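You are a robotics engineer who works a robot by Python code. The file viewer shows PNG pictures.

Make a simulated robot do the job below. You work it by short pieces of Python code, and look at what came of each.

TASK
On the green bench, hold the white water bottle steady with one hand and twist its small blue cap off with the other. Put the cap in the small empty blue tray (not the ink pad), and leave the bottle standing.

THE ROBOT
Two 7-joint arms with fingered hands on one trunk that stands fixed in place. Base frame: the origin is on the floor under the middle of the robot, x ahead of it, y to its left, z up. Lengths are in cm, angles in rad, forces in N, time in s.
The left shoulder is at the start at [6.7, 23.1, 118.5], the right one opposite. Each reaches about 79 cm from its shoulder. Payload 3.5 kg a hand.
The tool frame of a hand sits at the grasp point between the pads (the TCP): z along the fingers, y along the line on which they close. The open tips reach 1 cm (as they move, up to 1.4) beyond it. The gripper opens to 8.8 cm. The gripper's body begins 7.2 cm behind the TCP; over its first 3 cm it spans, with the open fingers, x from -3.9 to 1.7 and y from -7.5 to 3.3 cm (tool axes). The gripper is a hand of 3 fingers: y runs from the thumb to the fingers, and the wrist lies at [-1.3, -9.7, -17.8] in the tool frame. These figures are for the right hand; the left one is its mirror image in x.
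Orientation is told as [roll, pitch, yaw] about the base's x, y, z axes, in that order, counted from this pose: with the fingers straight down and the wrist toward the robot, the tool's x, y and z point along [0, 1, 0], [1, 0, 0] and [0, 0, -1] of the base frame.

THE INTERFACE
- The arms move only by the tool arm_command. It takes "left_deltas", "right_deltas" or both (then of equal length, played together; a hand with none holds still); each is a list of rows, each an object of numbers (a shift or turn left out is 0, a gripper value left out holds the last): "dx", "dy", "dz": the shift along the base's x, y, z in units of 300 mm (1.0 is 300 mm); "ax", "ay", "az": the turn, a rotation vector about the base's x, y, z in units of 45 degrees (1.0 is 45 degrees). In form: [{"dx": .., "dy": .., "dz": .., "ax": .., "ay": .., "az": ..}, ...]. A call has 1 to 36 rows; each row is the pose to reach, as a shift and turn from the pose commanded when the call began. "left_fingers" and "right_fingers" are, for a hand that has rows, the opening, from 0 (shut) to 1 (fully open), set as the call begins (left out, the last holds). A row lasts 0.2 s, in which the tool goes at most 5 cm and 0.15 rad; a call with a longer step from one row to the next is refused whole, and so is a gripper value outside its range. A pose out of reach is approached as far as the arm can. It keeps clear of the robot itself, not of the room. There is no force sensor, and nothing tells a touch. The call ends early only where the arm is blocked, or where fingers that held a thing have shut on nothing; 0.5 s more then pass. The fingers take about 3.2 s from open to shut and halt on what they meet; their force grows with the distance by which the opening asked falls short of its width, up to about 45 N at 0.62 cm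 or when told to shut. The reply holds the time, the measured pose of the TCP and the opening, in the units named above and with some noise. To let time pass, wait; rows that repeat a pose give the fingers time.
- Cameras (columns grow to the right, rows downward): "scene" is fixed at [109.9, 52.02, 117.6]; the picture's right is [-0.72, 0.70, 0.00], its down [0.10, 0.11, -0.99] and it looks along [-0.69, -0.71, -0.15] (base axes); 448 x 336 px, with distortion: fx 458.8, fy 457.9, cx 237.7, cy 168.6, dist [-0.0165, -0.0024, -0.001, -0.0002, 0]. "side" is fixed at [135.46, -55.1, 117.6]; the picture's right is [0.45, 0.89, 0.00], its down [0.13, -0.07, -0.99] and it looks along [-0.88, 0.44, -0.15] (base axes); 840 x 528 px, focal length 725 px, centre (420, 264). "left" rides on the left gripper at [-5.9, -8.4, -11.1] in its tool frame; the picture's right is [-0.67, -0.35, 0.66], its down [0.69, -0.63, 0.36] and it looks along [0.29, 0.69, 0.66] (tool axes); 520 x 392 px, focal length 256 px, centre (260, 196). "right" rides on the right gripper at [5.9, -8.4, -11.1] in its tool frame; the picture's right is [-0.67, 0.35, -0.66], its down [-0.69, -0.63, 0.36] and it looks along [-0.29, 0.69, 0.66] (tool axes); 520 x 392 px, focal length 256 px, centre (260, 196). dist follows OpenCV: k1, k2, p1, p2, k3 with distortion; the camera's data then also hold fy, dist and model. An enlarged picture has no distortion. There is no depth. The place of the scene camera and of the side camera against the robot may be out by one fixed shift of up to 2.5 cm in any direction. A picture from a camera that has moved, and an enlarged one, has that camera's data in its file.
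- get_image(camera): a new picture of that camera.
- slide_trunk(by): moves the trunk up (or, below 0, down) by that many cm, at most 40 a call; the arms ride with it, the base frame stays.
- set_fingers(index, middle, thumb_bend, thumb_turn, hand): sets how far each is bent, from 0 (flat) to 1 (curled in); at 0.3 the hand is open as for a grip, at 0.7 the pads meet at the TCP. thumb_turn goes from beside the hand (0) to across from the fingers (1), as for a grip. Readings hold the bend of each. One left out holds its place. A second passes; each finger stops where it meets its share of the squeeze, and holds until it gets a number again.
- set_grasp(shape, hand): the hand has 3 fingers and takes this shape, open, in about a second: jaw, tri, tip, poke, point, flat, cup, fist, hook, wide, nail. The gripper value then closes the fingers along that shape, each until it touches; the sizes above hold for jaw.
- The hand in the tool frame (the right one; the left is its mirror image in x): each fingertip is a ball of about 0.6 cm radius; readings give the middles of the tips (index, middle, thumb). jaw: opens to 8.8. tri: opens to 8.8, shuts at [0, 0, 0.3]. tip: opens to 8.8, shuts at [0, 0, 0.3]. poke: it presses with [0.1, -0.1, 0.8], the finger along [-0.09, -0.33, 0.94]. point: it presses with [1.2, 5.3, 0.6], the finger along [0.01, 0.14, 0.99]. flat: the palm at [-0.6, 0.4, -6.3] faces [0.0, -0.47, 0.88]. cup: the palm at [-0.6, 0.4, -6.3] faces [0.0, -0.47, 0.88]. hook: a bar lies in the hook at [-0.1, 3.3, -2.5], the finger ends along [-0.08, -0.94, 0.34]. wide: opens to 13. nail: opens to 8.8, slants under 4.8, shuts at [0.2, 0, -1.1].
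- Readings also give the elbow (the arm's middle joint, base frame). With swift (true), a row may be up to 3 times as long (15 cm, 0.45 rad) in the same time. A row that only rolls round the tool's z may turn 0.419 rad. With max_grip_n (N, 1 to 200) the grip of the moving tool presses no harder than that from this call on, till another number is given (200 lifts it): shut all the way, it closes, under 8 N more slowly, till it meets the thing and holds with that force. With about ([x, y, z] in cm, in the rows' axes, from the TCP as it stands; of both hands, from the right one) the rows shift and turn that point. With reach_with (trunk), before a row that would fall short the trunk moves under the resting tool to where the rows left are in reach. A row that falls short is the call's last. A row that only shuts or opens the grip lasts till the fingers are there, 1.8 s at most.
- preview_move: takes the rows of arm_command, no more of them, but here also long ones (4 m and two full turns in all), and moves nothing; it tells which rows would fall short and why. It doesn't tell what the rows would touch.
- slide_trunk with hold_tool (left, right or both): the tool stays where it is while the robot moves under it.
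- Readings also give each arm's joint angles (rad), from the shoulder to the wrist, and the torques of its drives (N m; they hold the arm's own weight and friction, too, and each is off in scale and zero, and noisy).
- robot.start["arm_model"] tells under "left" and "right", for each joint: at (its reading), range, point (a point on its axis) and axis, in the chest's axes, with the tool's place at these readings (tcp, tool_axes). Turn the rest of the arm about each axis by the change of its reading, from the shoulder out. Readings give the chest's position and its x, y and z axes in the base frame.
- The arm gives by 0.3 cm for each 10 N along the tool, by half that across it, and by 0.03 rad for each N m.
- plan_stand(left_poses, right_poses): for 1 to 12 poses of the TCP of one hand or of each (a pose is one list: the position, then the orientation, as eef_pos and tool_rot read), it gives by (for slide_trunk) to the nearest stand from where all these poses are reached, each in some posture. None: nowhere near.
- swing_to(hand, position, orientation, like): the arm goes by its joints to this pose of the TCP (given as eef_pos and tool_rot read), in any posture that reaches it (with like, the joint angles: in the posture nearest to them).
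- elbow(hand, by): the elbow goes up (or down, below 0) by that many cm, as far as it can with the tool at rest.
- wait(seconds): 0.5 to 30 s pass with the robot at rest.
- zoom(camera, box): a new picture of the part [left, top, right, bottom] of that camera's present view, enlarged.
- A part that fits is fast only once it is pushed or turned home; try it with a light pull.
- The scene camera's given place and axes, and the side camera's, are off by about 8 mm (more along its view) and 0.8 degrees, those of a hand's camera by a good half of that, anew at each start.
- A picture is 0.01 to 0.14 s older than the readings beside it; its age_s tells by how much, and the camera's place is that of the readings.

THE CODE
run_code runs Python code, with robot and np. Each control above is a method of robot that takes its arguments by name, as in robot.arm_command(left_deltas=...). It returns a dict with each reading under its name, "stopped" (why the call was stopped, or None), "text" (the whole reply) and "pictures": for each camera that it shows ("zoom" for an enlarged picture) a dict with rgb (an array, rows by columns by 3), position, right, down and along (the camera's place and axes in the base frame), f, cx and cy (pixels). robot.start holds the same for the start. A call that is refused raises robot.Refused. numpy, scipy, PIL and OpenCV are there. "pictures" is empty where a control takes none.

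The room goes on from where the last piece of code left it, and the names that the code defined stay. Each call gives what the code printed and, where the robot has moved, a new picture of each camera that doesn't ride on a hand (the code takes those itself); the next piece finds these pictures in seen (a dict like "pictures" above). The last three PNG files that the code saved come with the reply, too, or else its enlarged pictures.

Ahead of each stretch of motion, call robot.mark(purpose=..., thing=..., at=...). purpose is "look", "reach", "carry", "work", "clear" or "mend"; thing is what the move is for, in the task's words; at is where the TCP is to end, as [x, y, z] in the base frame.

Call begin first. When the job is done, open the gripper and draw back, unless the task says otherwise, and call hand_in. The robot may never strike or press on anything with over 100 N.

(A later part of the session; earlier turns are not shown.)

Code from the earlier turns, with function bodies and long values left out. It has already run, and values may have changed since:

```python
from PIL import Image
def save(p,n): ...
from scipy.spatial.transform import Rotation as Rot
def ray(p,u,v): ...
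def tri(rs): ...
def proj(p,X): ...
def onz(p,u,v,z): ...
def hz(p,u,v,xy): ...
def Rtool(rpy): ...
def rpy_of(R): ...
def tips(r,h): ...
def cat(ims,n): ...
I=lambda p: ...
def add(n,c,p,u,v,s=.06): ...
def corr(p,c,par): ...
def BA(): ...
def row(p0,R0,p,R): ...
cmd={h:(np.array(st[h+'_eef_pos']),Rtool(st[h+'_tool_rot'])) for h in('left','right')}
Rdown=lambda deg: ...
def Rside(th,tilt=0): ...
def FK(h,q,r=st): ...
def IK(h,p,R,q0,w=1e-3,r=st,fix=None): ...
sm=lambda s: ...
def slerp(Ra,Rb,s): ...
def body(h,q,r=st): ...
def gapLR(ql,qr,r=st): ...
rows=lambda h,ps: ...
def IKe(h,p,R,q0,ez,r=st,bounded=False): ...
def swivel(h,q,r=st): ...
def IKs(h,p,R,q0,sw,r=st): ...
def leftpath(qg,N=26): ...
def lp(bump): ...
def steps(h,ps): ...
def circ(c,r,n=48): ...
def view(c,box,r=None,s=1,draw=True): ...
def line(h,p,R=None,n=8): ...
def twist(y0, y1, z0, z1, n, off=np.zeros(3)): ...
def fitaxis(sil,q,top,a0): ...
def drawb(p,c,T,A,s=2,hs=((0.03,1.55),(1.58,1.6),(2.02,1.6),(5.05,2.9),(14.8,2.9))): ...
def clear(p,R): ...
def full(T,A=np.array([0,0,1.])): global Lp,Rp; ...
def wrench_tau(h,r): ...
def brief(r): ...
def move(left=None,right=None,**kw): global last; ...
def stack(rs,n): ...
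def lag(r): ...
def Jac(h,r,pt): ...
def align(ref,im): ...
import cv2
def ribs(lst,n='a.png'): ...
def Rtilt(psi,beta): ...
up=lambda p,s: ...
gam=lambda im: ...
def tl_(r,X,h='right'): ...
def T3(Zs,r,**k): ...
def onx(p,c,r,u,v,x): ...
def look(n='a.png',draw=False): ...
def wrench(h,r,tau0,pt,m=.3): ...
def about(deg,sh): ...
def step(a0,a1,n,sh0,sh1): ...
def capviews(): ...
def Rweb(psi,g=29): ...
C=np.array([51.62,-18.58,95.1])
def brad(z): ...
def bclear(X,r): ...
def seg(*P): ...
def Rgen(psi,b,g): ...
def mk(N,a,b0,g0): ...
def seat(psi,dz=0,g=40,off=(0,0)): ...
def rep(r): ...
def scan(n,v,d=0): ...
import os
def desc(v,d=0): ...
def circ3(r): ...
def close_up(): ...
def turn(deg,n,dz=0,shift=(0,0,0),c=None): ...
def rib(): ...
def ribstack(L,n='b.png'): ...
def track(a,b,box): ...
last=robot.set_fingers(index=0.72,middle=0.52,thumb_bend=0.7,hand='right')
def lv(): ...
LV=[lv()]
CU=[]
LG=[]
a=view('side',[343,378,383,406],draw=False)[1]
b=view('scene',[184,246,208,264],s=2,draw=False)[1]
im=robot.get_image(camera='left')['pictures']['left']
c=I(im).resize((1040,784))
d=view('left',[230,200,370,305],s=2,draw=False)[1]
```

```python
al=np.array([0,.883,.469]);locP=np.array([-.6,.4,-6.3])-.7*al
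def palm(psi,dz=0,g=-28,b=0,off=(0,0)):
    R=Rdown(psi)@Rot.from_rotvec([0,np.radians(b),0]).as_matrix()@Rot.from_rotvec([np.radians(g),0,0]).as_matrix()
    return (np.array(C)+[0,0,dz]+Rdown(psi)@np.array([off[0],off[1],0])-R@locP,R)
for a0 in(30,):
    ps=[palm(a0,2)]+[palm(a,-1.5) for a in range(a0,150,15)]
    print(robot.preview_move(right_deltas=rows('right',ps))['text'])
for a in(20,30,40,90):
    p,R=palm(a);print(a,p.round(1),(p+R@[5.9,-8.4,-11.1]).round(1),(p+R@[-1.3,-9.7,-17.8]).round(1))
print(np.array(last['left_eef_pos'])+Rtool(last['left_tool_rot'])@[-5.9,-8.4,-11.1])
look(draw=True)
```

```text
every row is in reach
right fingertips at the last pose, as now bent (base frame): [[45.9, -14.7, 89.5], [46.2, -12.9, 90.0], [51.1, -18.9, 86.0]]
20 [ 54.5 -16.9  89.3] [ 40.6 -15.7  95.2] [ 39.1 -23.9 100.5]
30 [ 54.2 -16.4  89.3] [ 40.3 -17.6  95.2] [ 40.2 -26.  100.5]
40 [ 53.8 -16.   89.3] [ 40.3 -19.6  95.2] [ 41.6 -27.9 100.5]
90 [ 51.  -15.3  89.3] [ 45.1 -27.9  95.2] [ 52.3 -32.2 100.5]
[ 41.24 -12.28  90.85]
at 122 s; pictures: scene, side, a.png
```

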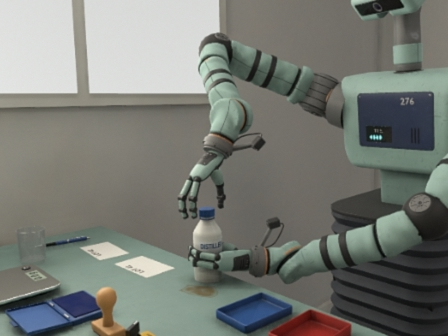

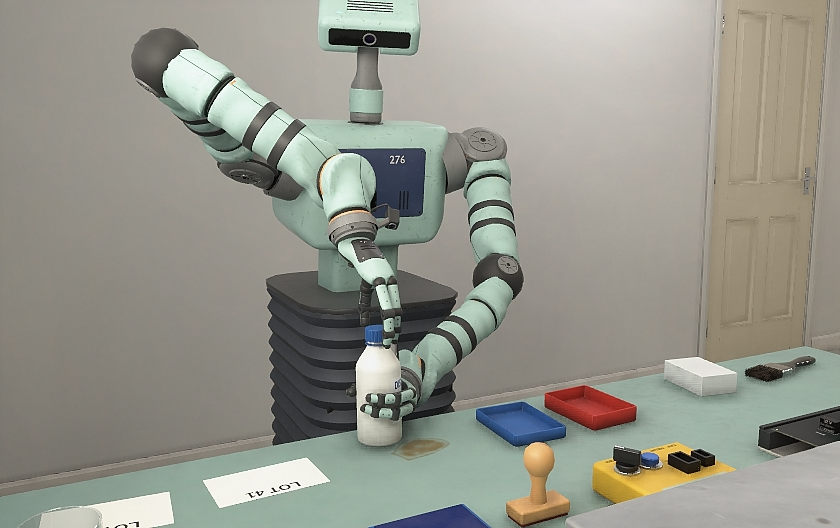

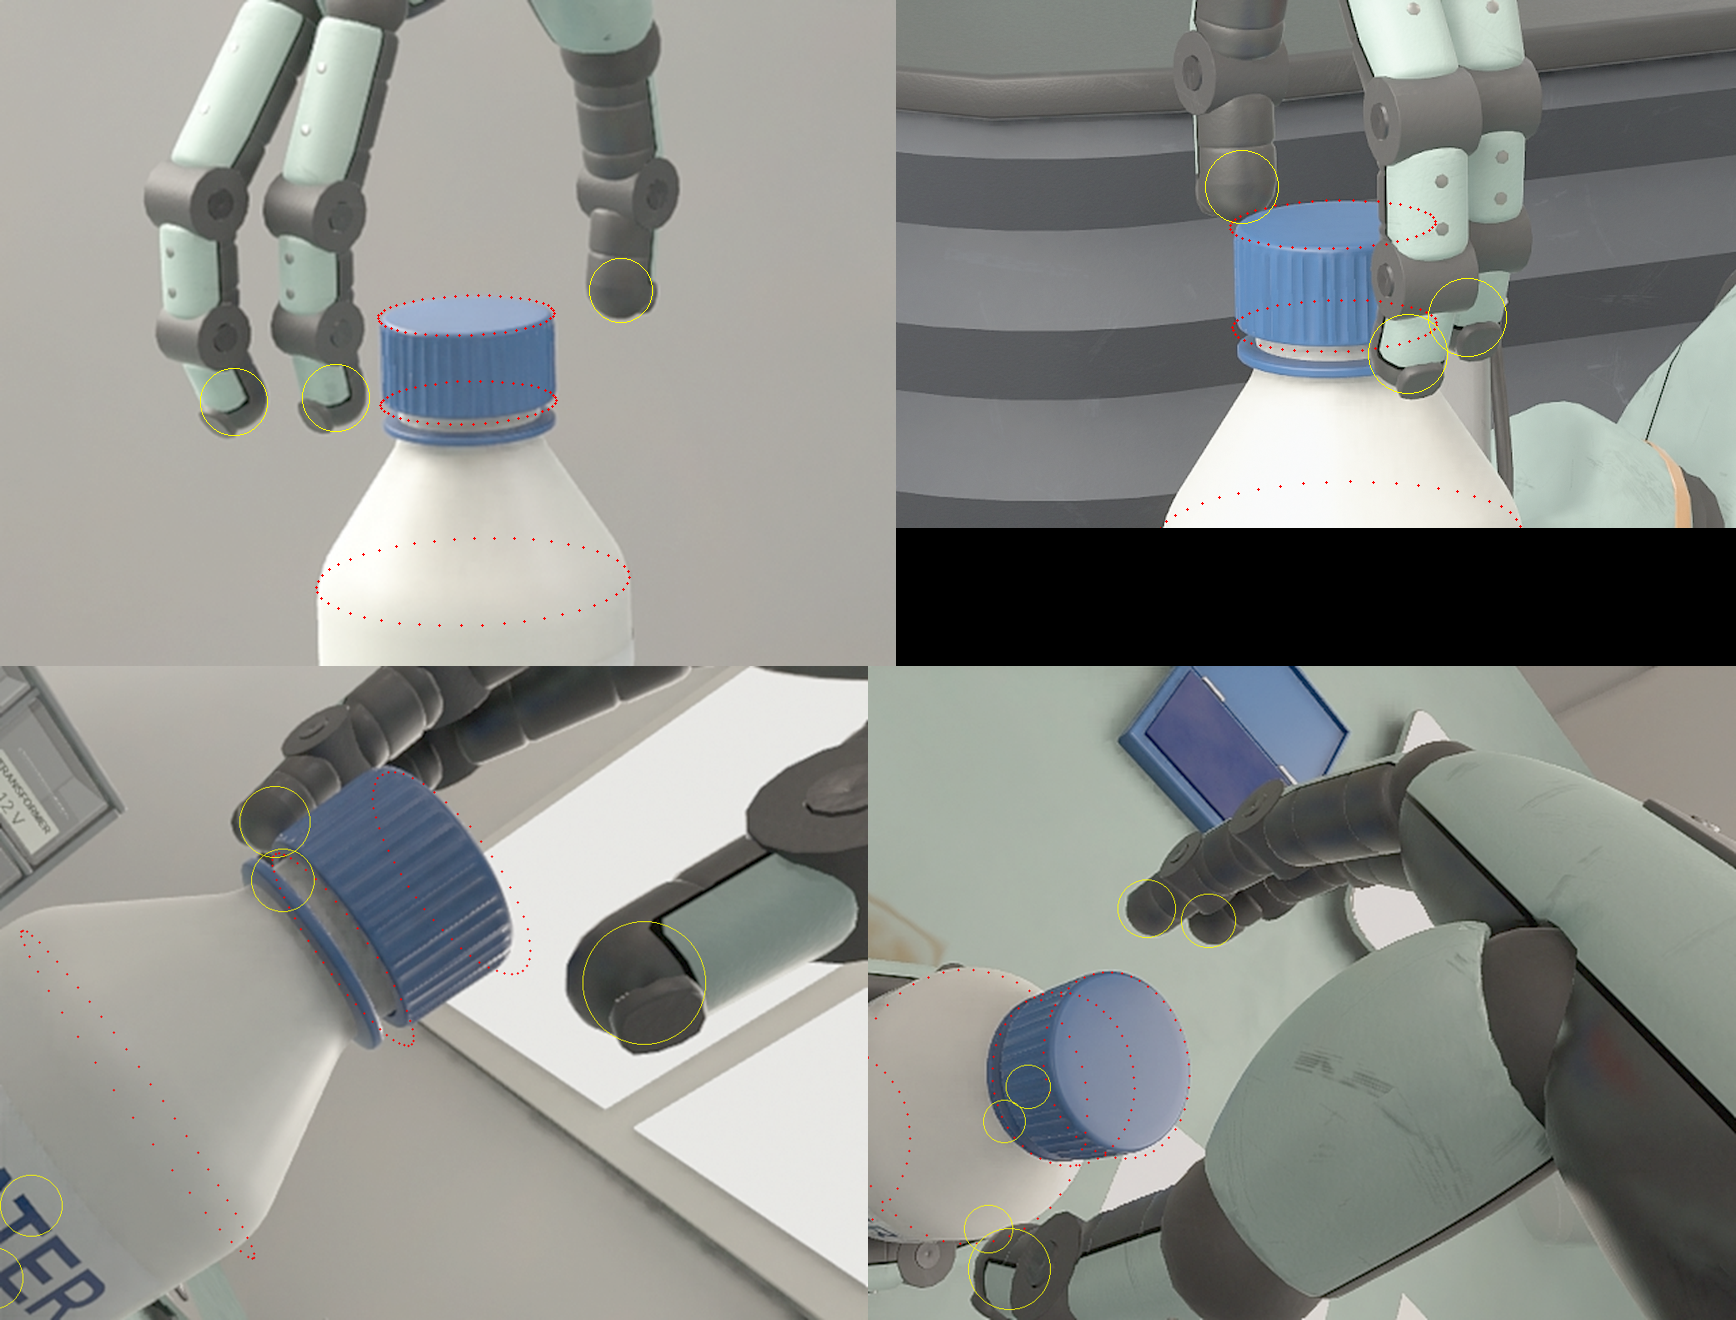

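```python
robot.mark(purpose='reach',thing='small blue cap',at=palm(45)[0].round(1).tolist())
last=robot.set_grasp(shape='flat',hand='right');brief(last)
ps=line('right',*palm(45,1.6),n=11)
t=np.array(last['right_fingertips']);tb=np.array([1.2,-1.9,-8.2])
th=np.array([tb+(t[2]-tb)*s for s in np.linspace(0,1,9)])
print(steps('right',ps),[round(float(bclear(p+th@R.T,1.)),1) for p,R in ps])
assert min(bclear(p+th@R.T,1.) for p,R in ps)>0
move(right=ps);look()
```

```text
left [52.42, -21.45, 86.43] [-1.751, 0.068, 0.286] 3.01 [[-0.45, 1.89, -0.03], [1.08, 1.31, 0.04], [-0.15, -1.82, -0.15]] [8.29, -1.3, 1.21, 1.0, 0.13, 0.51, -0.16]
right [51.58, -18.59, 94.82] [-0.003, 0.072, -0.003] 0.02 [[1.01, 7.98, -1.85], [-0.87, 8.54, -1.24], [4.08, 4.42, -3.83]] [13.8, 3.11, 4.98, -1.69, -0.22, -0.04, 0.0]
[2.035, 1.096, -2.107, 2.004, 1.333, -0.944, 1.831] 122.8 None
(np.float64(0.6867123520712458), 0.12990200772240523) [4.2, 4.2, 4.1, 3.9, 3.6, 3.2, 2.7, 2.2, 1.7, 1.3, 1.2]
left [52.41, -21.48, 86.43] [-1.751, 0.068, 0.286] 3.01 [[-0.45, 1.89, -0.03], [1.08, 1.31, 0.04], [-0.15, -1.82, -0.15]] [7.67, -0.53, 1.44, 1.38, 0.1, 0.45, -0.14]
right [53.31, -15.78, 91.2] [0.004, -0.488, 0.785] 8.05 [[1.03, 8.03, -2.1], [-0.88, 8.88, -1.65], [3.41, 4.72, -3.93]] [12.14, 6.72, 6.36, 0.91, -0.03, -0.1, 0.05]
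[1.229, 1.274, -1.492, 1.92, -0.148, -0.175, 1.7] 125.4 None
at 125 s; pictures: scene, side, a.png
```

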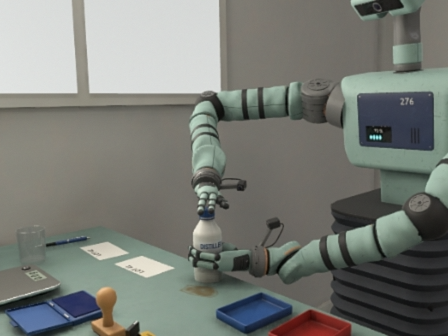

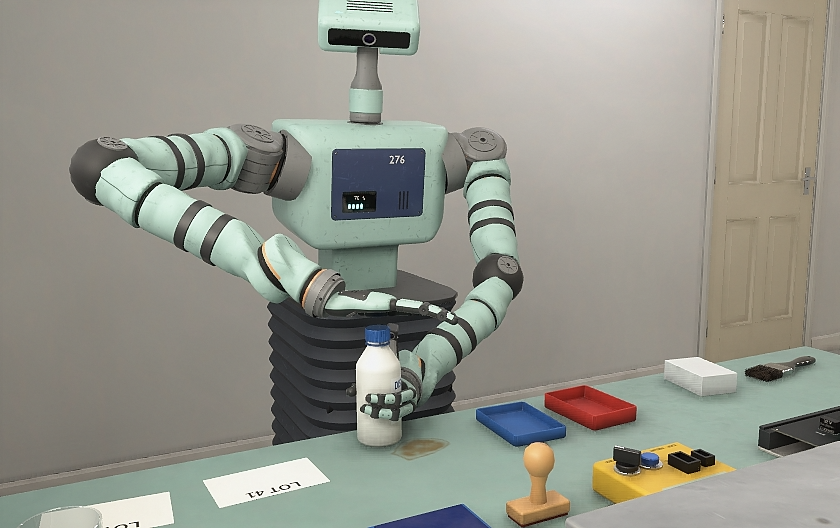

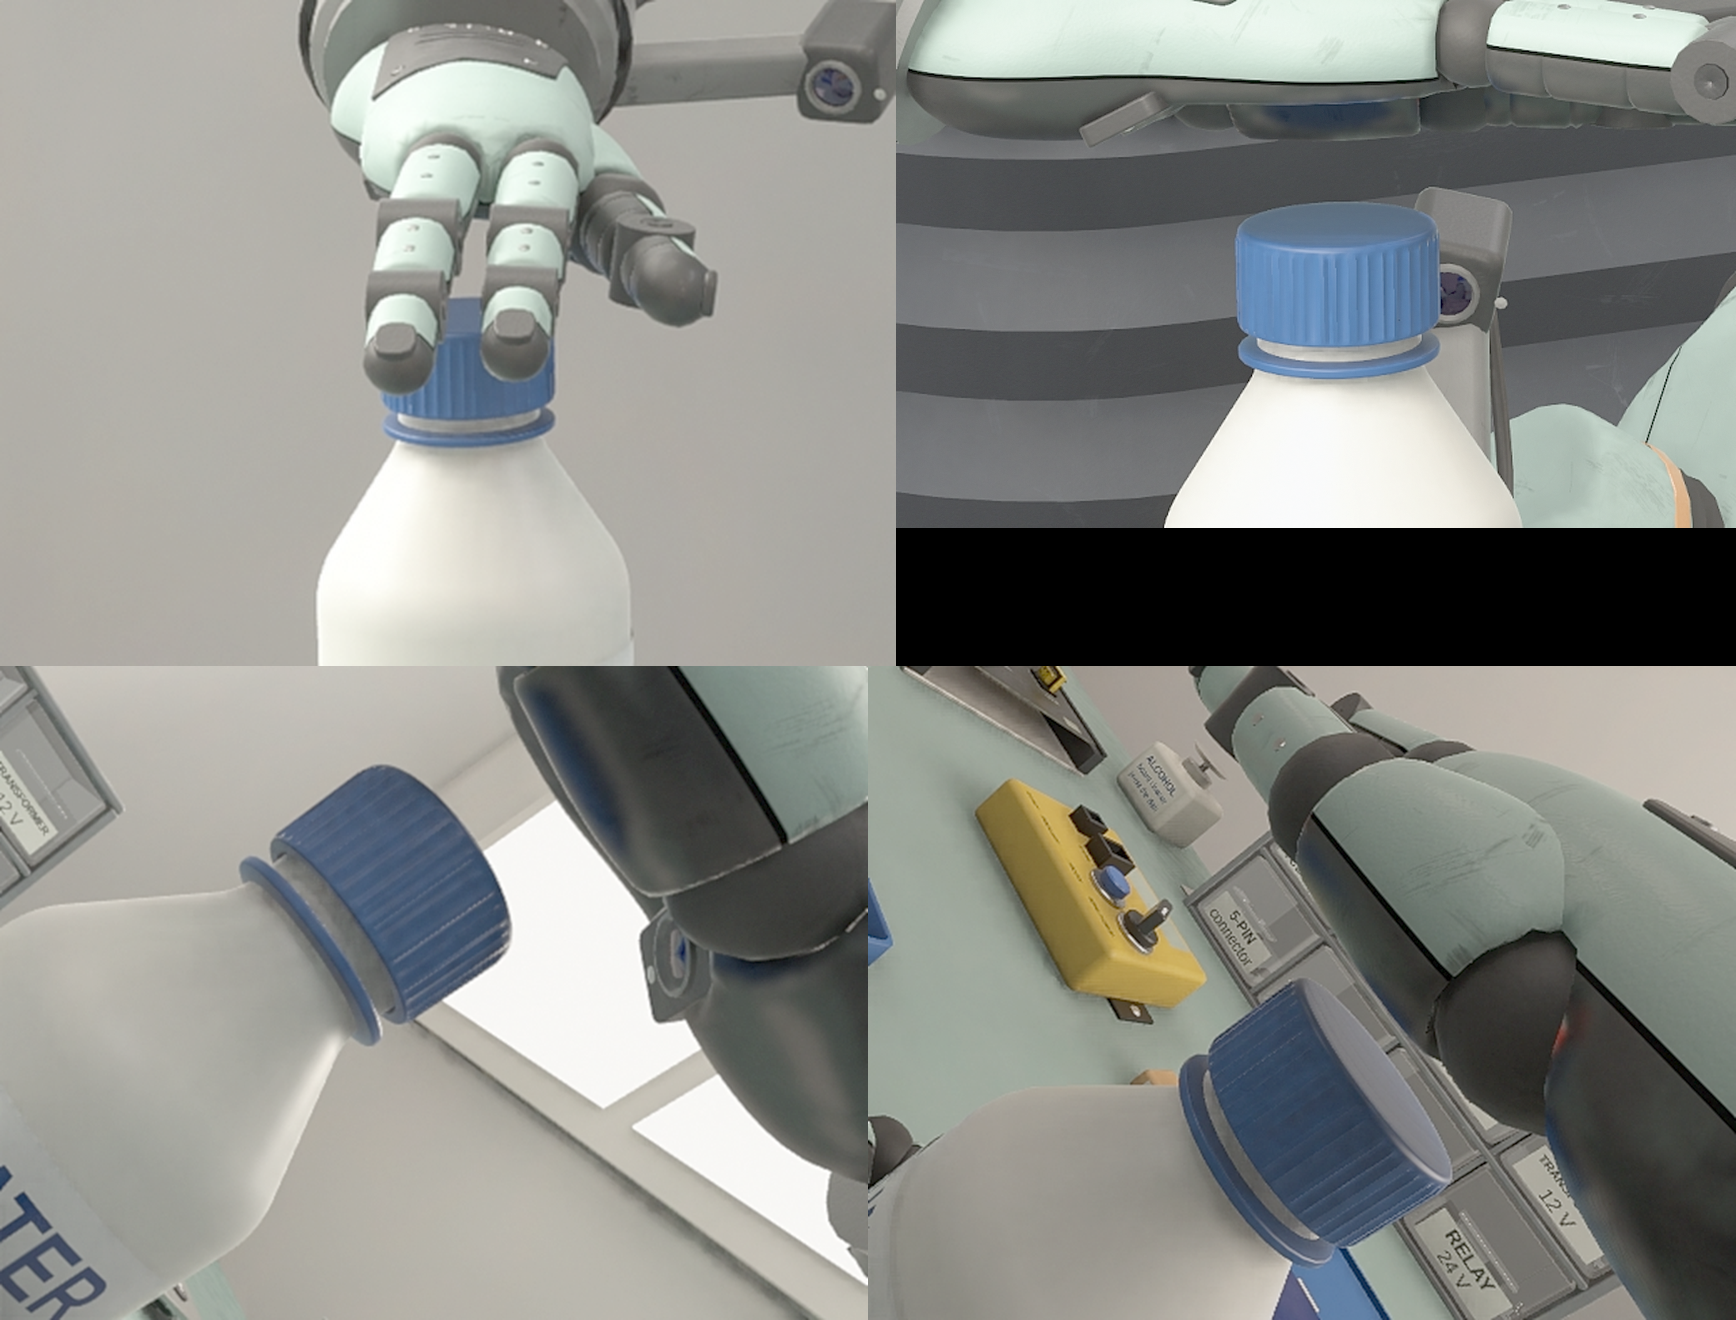

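```python
tau0=np.array(last['right_joint torques']);tau0L=np.array(last['left_joint torques']);r_free=last
locP=np.array([-.7,.4,-6.3])-.7*al
def pv():return [gam(view('side',[352,310,402,350],draw=False)[1]),gam(view('left',[330,70,450,160],s=1,draw=False)[1]).resize((700,528)),gam(view('right',[260,190,380,280],s=1,draw=False)[1]).resize((700,528))]
LV=[lv()];PV=[pv()]
move(right=line('right',*palm(45,-.6),n=5));rep(last);PV.append(pv());stack(PV,'a.png')
```

```text
left [52.43, -21.47, 86.45] [-1.752, 0.07, 0.284] 3.01 [[-0.52, 2.05, -0.08], [1.08, 1.31, 0.04], [-0.15, -1.82, -0.15]] [8.38, -1.9, 1.15, 1.97, -0.07, 0.34, -0.24]
right [53.14, -15.66, 89.05] [-0.003, -0.486, 0.783] 8.05 [[1.03, 8.03, -2.1], [-0.88, 8.88, -1.65], [3.53, 4.66, -3.91]] [9.58, 7.68, 4.31, -1.39, -0.01, -0.67, -0.06]
[1.148, 1.236, -1.445, 1.894, -0.182, -0.187, 1.684] 126.8 None
wrench [ 3.74 -2.51 -6.41 -0.09 -0.12  0.04] [2.72 2.11 1.78 0.23 0.21 0.28] cap in tool [-1.02  0.05 -6.81] defl [-0.32  0.09  0.3 ] [-0.2  0.  -0.2]
dtau [-2.56  0.96 -2.05 -2.3   0.02 -0.57 -0.11] L [ 0.71 -1.37 -0.29  0.59 -0.17 -0.11 -0.1 ]
at 127 s; pictures: scene, side
```

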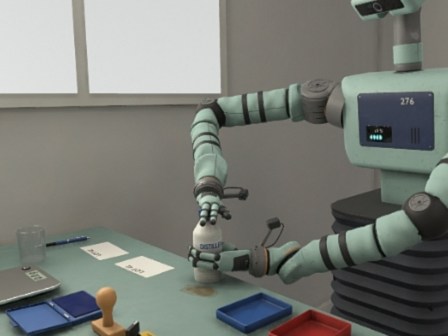

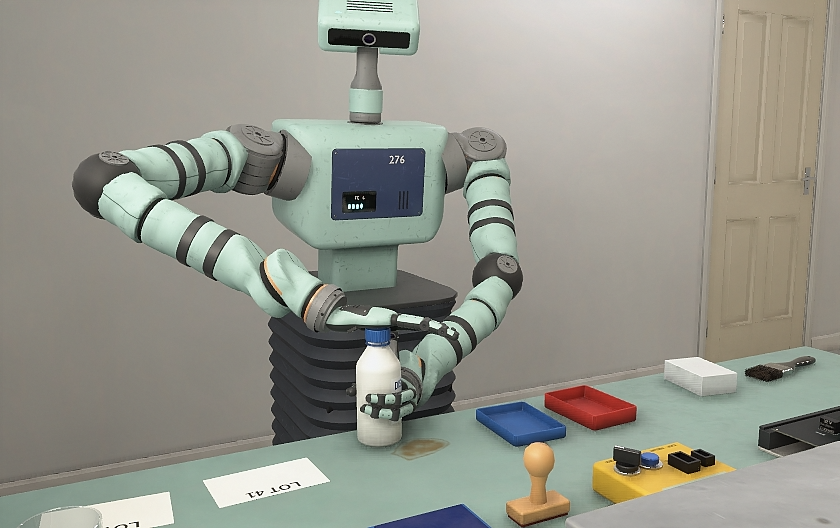

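View /workdir/runs/start0/a.png

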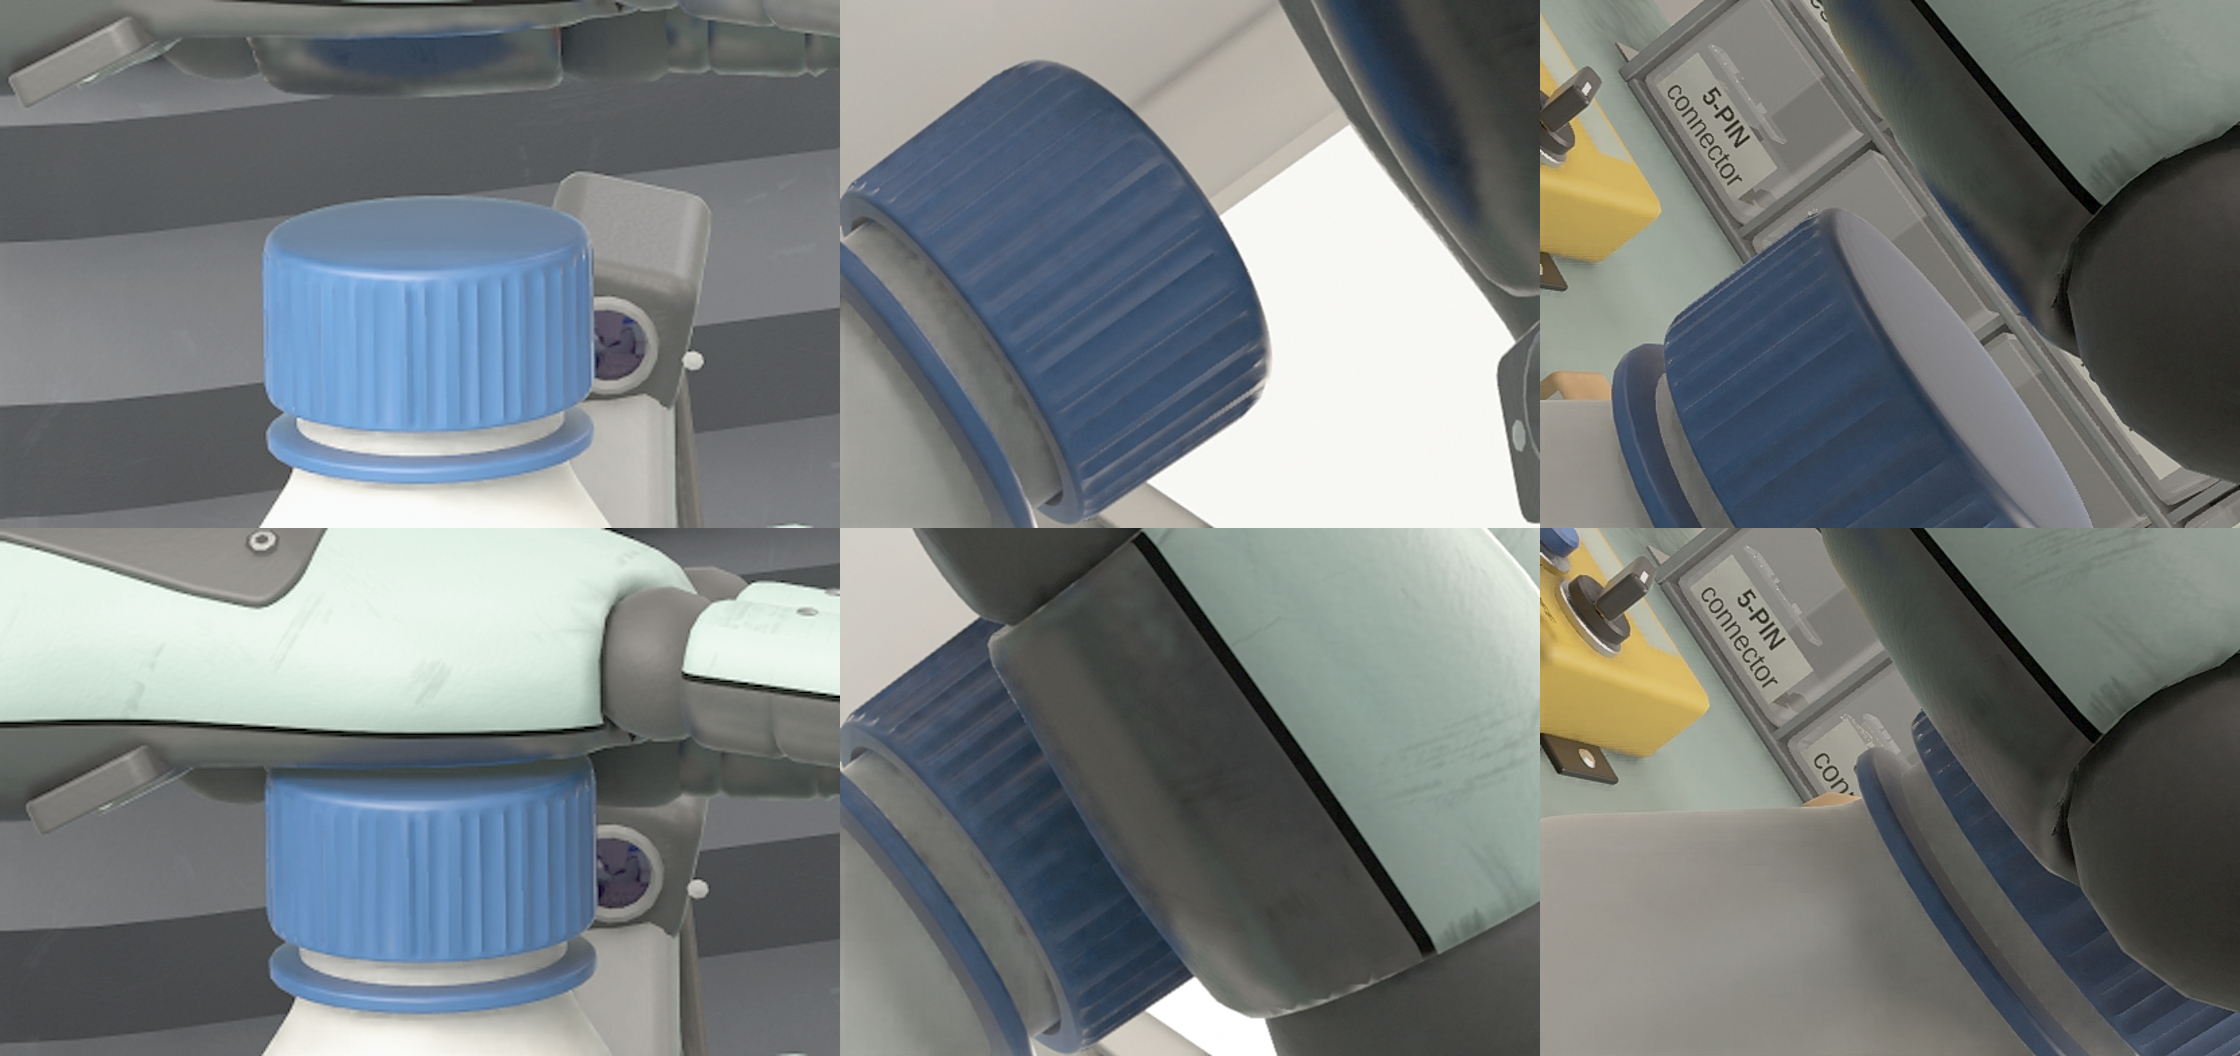

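```python
robot.mark(purpose='work',thing='small blue cap',at=palm(70,-.5)[0].round(1).tolist())
move(right=line('right',*palm(45,-1.7,off=(-.15,0)),n=3));rep(last);PV.append(pv());stack(PV[-2:],'p.png')
```

```text
left [52.43, -21.47, 86.48] [-1.752, 0.069, 0.281] 3.01 [[-0.52, 2.05, -0.08], [1.08, 1.31, 0.04], [-0.15, -1.82, -0.15]] [8.9, -2.49, 1.01, 2.92, -0.66, -0.33, -0.13]
right [53.28, -15.74, 88.76] [-0.02, -0.483, 0.787] 8.05 [[1.03, 8.03, -2.1], [-0.88, 8.88, -1.65], [3.23, 4.79, -3.95]] [-0.41, 9.78, -5.07, -5.9, 0.41, -1.37, -0.12]
[1.147, 1.227, -1.452, 1.881, -0.182, -0.197, 1.677] 127.9 None
wrench [  5.14 -10.61 -28.01  -0.18  -0.26  -0.08] [2.73 2.1  1.79 0.23 0.21 0.28] cap in tool [-0.97  0.13 -7.08] defl [-0.29  0.11  1.11] [-0.9 -0.5 -0.4]
dtau [-12.55   3.06 -11.43  -6.81   0.44  -1.27  -0.17] L [ 1.23 -1.96 -0.43  1.54 -0.76 -0.78  0.01]
at 128 s; pictures: scene, side
```

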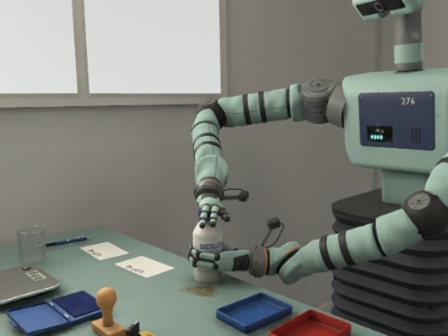

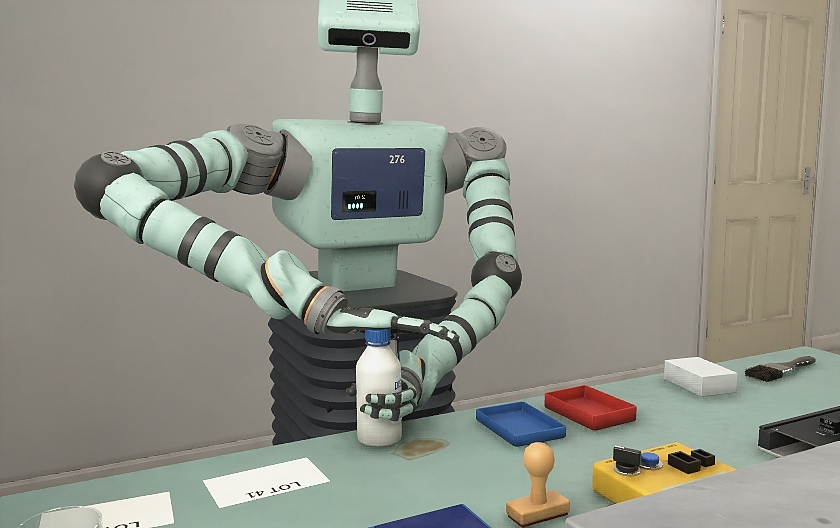

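View /workdir/runs/start0/p.png

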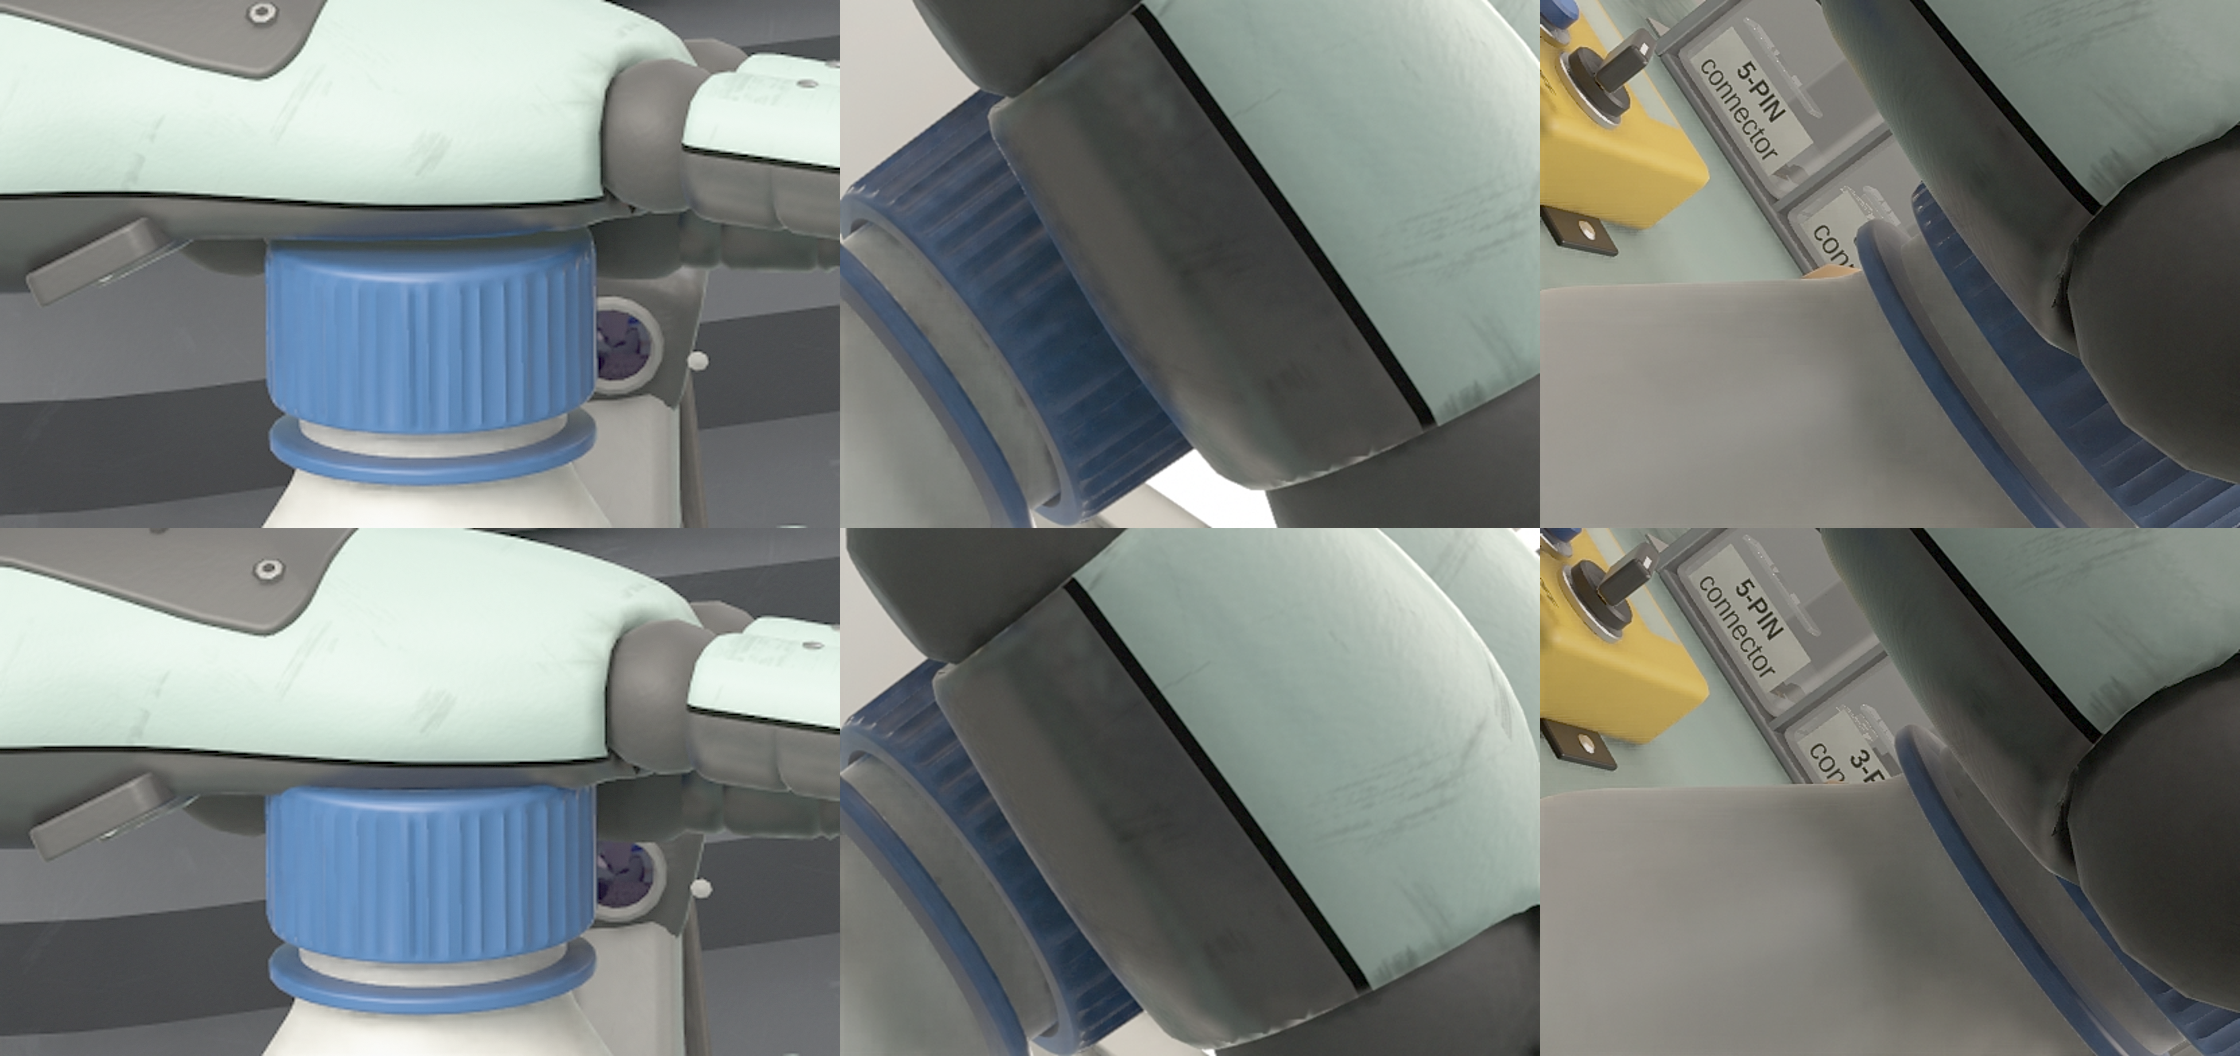

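```python
def sv():return view('side',[358,316,398,348],draw=False)[1]
def ribS(L,n='r.png'):
    ims=[]
    for im in L:
        sh=track(L[0],im,(230,420,600,520));a=np.array(im).astype(np.float32);b=np.roll(a[:,:,2],(-sh[1],-sh[0]),(0,1))
        w=(cv2.GaussianBlur(b,(0,0),sigmaX=1.2,sigmaY=8)-cv2.GaussianBlur(b,(0,0),14))*10+128
        ims.append([Image.fromarray(np.clip(w[290:400,180:640],0,255).astype(np.uint8)).convert('RGB').resize((920,220)),im.resize((350,220))]);print(sh,end=' ')
    stack(ims,n)
S=[sv()]
for d in(5,10):
    move(right=turn(d,1 if d<8 else 2));rep(last);S.append(sv())
ribS(S)
```

```text
left [52.42, -21.49, 86.48] [-1.752, 0.069, 0.283] 3.02 [[-0.52, 2.05, -0.08], [1.08, 1.31, 0.04], [-0.15, -1.82, -0.15]] [8.08, -1.26, 1.36, 3.28, -0.57, -0.46, -0.12]
right [53.04, -15.57, 88.8] [-0.028, -0.482, 0.877] 8.05 [[1.03, 8.03, -2.1], [-0.88, 8.88, -1.65], [3.45, 4.76, -4.0]] [-1.04, 10.6, -5.84, -6.13, 0.04, -1.48, -0.2]
[1.14, 1.227, -1.435, 1.843, -0.255, -0.063, 1.639] 128.5 None
wrench [  3.97 -12.4  -28.91  -0.27  -0.26  -0.06] [2.78 2.03 1.78 0.24 0.2  0.29] cap in tool [-1.03  0.07 -7.05] defl [-0.28  0.13  1.15] [-1.2 -0.8 -0.5]
dtau [-13.18   3.88 -12.2   -7.04   0.07  -1.38  -0.25] L [ 0.41 -0.73 -0.08  1.9  -0.67 -0.91  0.02]
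left [52.45, -21.52, 86.62] [-1.754, 0.072, 0.285] 3.01 [[-0.52, 2.05, -0.08], [1.12, 1.4, 0.05], [-0.15, -1.82, -0.15]] [8.32, -1.51, 1.2, 3.11, -0.59, -0.41, -0.12]
right [52.62, -15.29, 88.8] [-0.023, -0.483, 1.044] 8.05 [[1.03, 8.03, -2.1], [-0.88, 8.88, -1.65], [3.49, 4.74, -3.88]] [0.84, 10.64, -3.55, -6.05, -0.6, -1.5, -0.25]
[1.105, 1.206, -1.361, 1.749, -0.452, 0.218, 1.611] 129.2 None
wrench [  5.21 -11.85 -24.77   0.08  -0.44   0.03] [2.86 1.89 1.69 0.25 0.18 0.32] cap in tool [-0.95 -0.04 -7.11] defl [-0.18  0.15  1.15] [-0.9 -0.8 -0.8]
dtau [-11.3    3.92  -9.91  -6.96  -0.57  -1.4   -0.3 ] L [ 0.65 -0.98 -0.24  1.73 -0.69 -0.86  0.02]
[0 0] [-4  0] [-7  2]
at 129 s; pictures: scene, side, r.png
```

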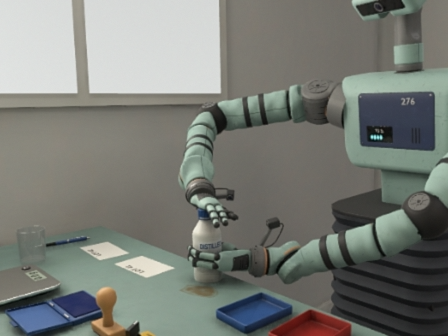

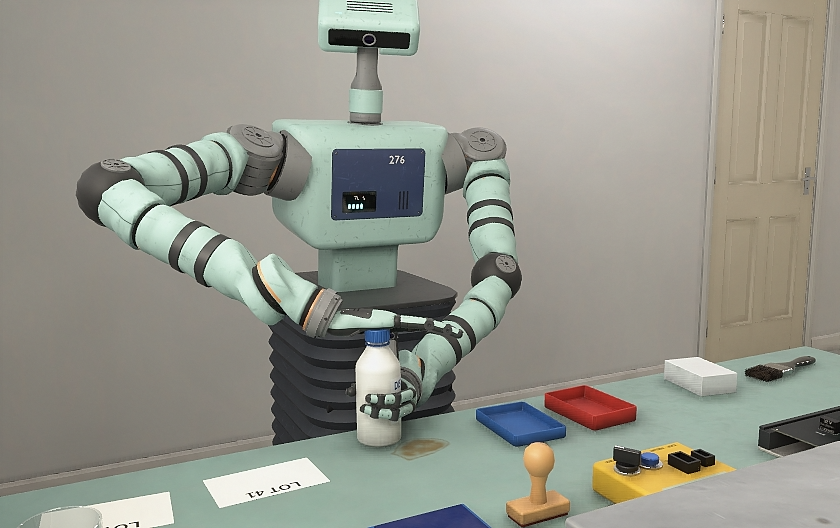

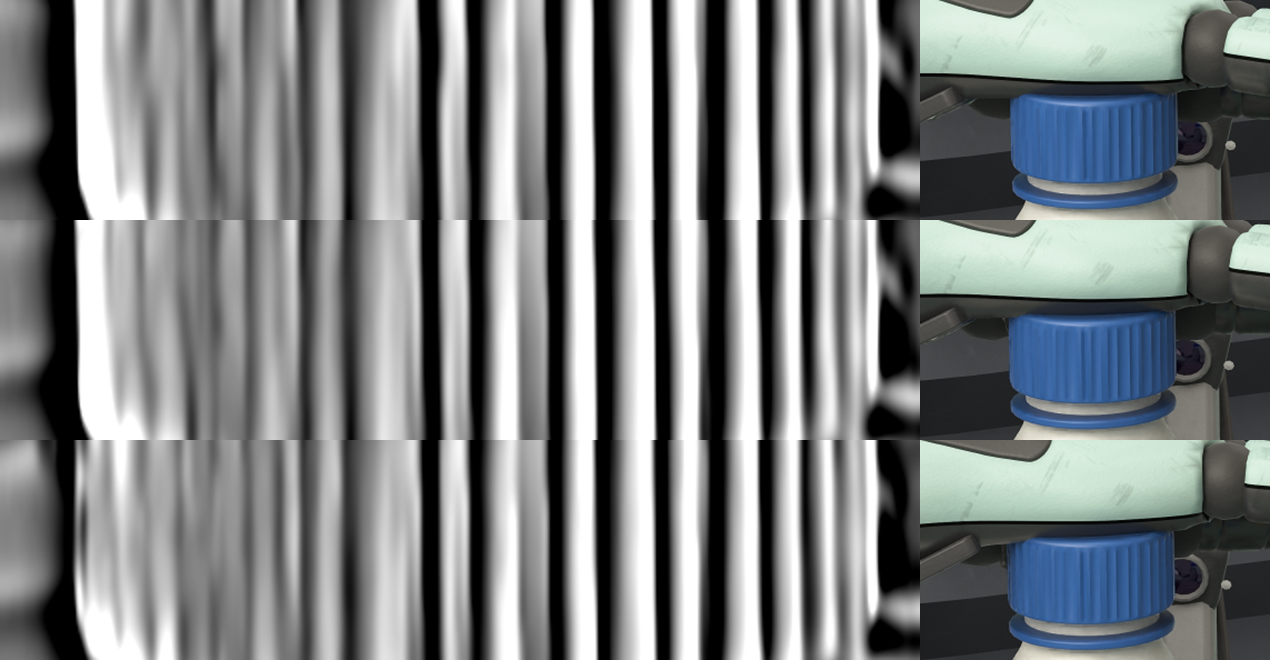

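```python
S=[sv()]
move(right=line('right',*palm(60,-2.55,off=(.05,.3)),n=3));rep(last);S.append(sv())
move(right=turn(5,1));rep(last);S.append(sv())
ribS(S);stack([[gam(s_) for s_ in S[:2]]],'p.png')
```

```text
left [52.34, -21.45, 86.48] [-1.757, 0.07, 0.28] 3.02 [[-0.52, 2.05, -0.08], [1.12, 1.4, 0.05], [-0.08, -1.9, -0.04]] [9.59, -3.23, 0.84, 4.86, -1.07, -0.7, -0.14]
right [52.53, -15.16, 88.71] [-0.03, -0.481, 1.049] 8.05 [[1.03, 8.03, -2.1], [-0.88, 8.88, -1.65], [3.33, 4.82, -3.89]] [-9.08, 6.27, -12.92, -6.97, -1.06, -1.17, -0.36]
[1.108, 1.197, -1.368, 1.747, -0.45, 0.208, 1.613] 130.3 None
wrench [  7.27  -7.38 -49.47   0.13  -0.51   0.2 ] [2.86 1.9  1.7  0.25 0.18 0.32] cap in tool [-1.13 -0.07 -7.22] defl [-0.24 -0.08  1.91] [-1.1 -1.1 -0.7]
dtau [-21.22  -0.45 -19.28  -7.88  -1.03  -1.07  -0.41] L [ 1.92 -2.7  -0.6   3.48 -1.17 -1.15  0.  ]
left [52.35, -21.44, 86.48] [-1.758, 0.071, 0.281] 3.02 [[-0.52, 2.05, -0.08], [1.12, 1.4, 0.05], [-0.08, -1.9, -0.04]] [9.66, -3.69, 1.21, 3.98, -0.94, -0.57, -0.14]
right [52.29, -15.12, 88.61] [-0.034, -0.474, 1.132] 8.05 [[1.03, 8.03, -2.1], [-0.88, 8.88, -1.65], [3.36, 4.78, -4.03]] [-7.38, 5.64, -11.99, -6.96, -1.56, -1.59, -0.39]
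[1.107, 1.187, -1.349, 1.705, -0.494, 0.335, 1.55] 131.0 None
wrench [  9.67  -5.74 -48.31   0.41  -0.62   0.27] [2.89 1.83 1.66 0.25 0.17 0.34] cap in tool [-1.11 -0.08 -7.3 ] defl [-0.17 -0.12  1.81] [-1.5 -1.2 -1. ]
dtau [-19.52  -1.08 -18.35  -7.87  -1.53  -1.49  -0.44] L [ 1.99 -3.16 -0.23  2.6  -1.04 -1.02  0.  ]
[0 0] [11 -5] [11 -5]
at 131 s; pictures: scene, side, r.png, p.png
```

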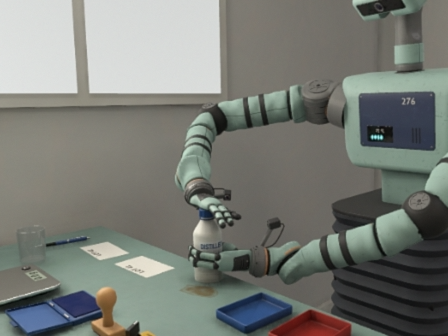

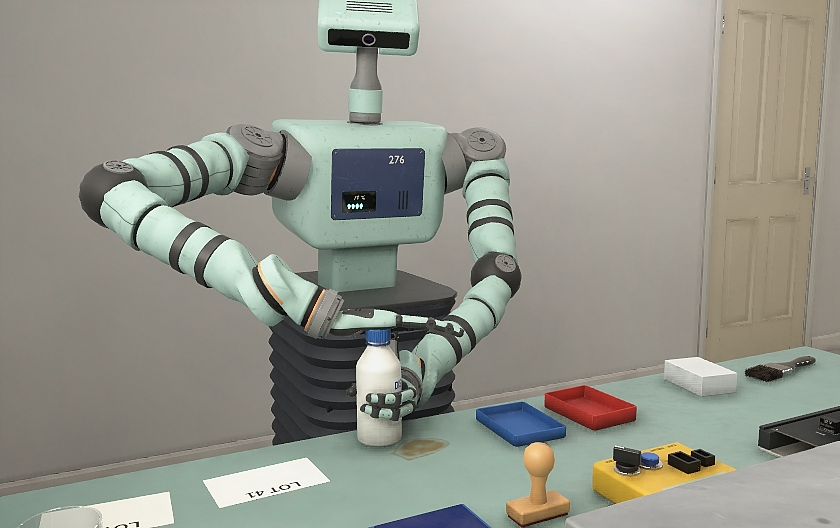

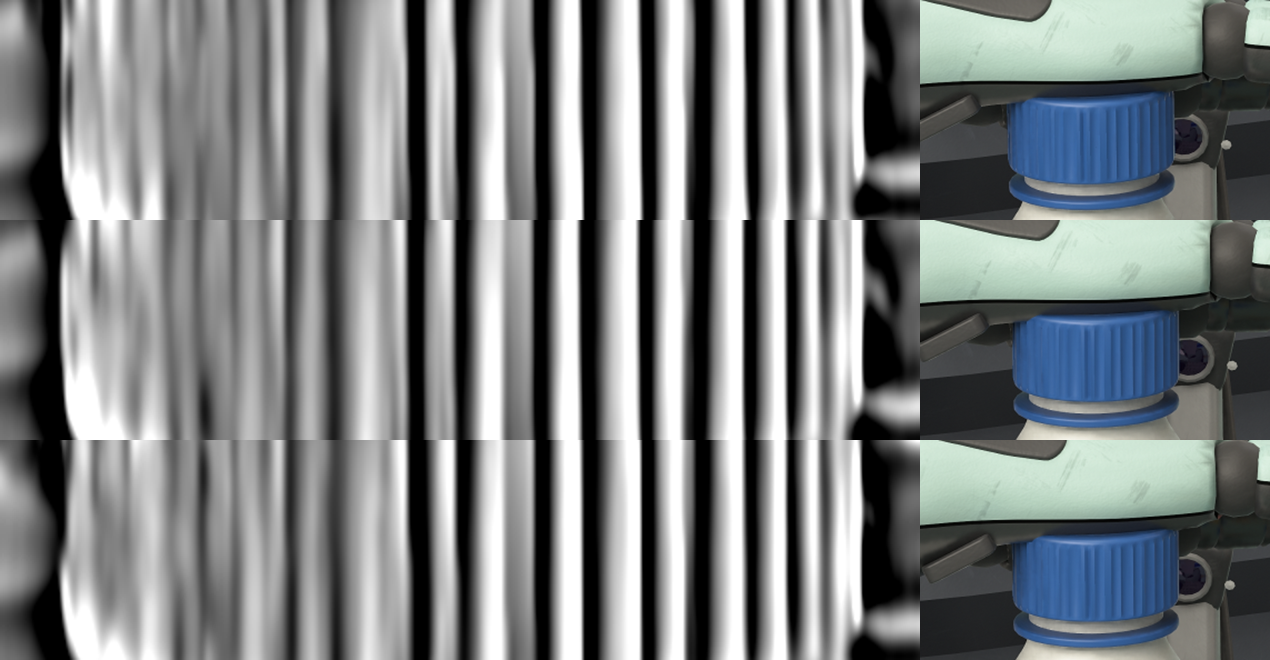

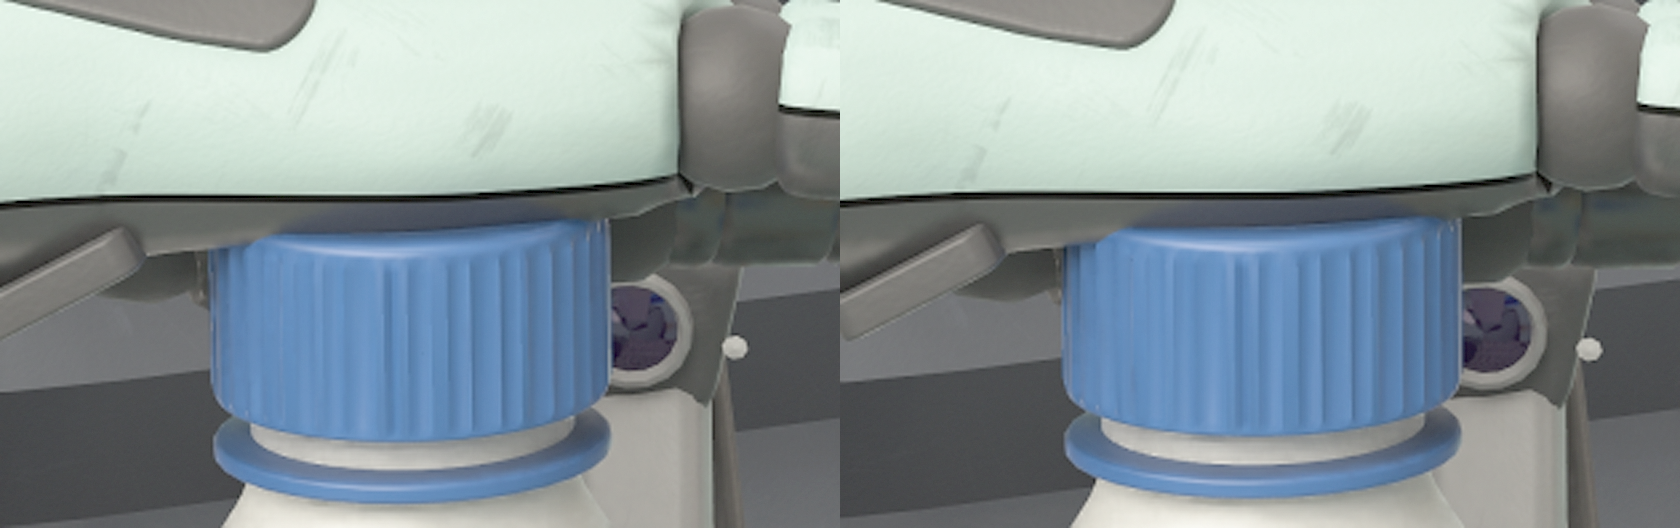

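```python
def cop(r):
    x,sd=wrench('right',r,tau0,np.array(C),m=1.);c=np.array([-x[4]/x[2],x[3]/x[2],0])*100
    Rd=Rdown(np.degrees(r['right_tool_rot'][2]));print('F',(Rd.T@x[:3]).round(1),'CoP',(Rd.T@c).round(2)[:2],'Mz',x[5].round(2),sd.round(2))
cop(last);PL=[last]
move(right=line('right',*palm(70,-2.55,g=-25,b=2,off=(.2,.3)),n=2));rep(last);cop(last);S.append(sv());PL.append(last)
ribS(S[1:]);stack([[gam(s_) for s_ in S[-2:]]],'p.png');print(Jac('right',last,np.array(C)).round(3))
```

```text
F [-11.   -3.1  51.4] CoP [ 0.92 -4.42] Mz 0.26 [3.09 1.88 1.94 0.46 0.25 0.37]
left [52.34, -21.41, 86.47] [-1.757, 0.069, 0.285] 3.01 [[-0.52, 2.05, -0.08], [1.12, 1.4, 0.05], [-0.08, -1.9, -0.04]] [9.96, -3.66, 1.1, 4.18, -0.96, -0.3, -0.19]
right [51.51, -14.86, 88.52] [0.003, -0.431, 1.21] 8.05 [[1.03, 8.03, -2.1], [-0.88, 8.88, -1.65], [3.44, 4.72, -3.85]] [-7.05, 5.33, -11.67, -5.51, -1.9, -1.29, -0.08]
[1.164, 1.173, -1.396, 1.655, -0.546, 0.485, 1.536] 131.9 None
wrench [  6.66  -5.96 -46.23   0.6   -0.42   0.15] [2.85 1.74 1.64 0.24 0.16 0.34] cap in tool [-1.39 -0.38 -7.42] defl [-0.2   0.24  1.86] [-0.9 -1.6 -0.6]
dtau [-19.19  -1.39 -18.03  -6.42  -1.87  -1.19  -0.13] L [ 2.29 -3.13 -0.34  2.8  -1.06 -0.75 -0.05]
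F [-8.8 -4.3 49. ] CoP [ 0.41 -3.78] Mz 0.19 [3.15 1.78 1.89 0.38 0.21 0.38]
[0 0] [0 0] [ 2 -1] [[ 0.2   0.15  0.45  0.04 -0.95  0.29]
 [ 0.1  -0.48  0.1  -0.5  -0.27 -0.82]
 [ 0.17  0.08  0.39  0.58 -0.81 -0.09]
 [-0.28  0.3   0.06  0.38  0.18  0.91]
 [ 0.01  0.02  0.05  0.67  0.63 -0.4 ]
 [-0.11  0.04  0.    0.33  0.79  0.53]
 [ 0.01 -0.01 -0.    0.31  0.83 -0.47]]
at 132 s; pictures: scene, side, r.png, p.png
```

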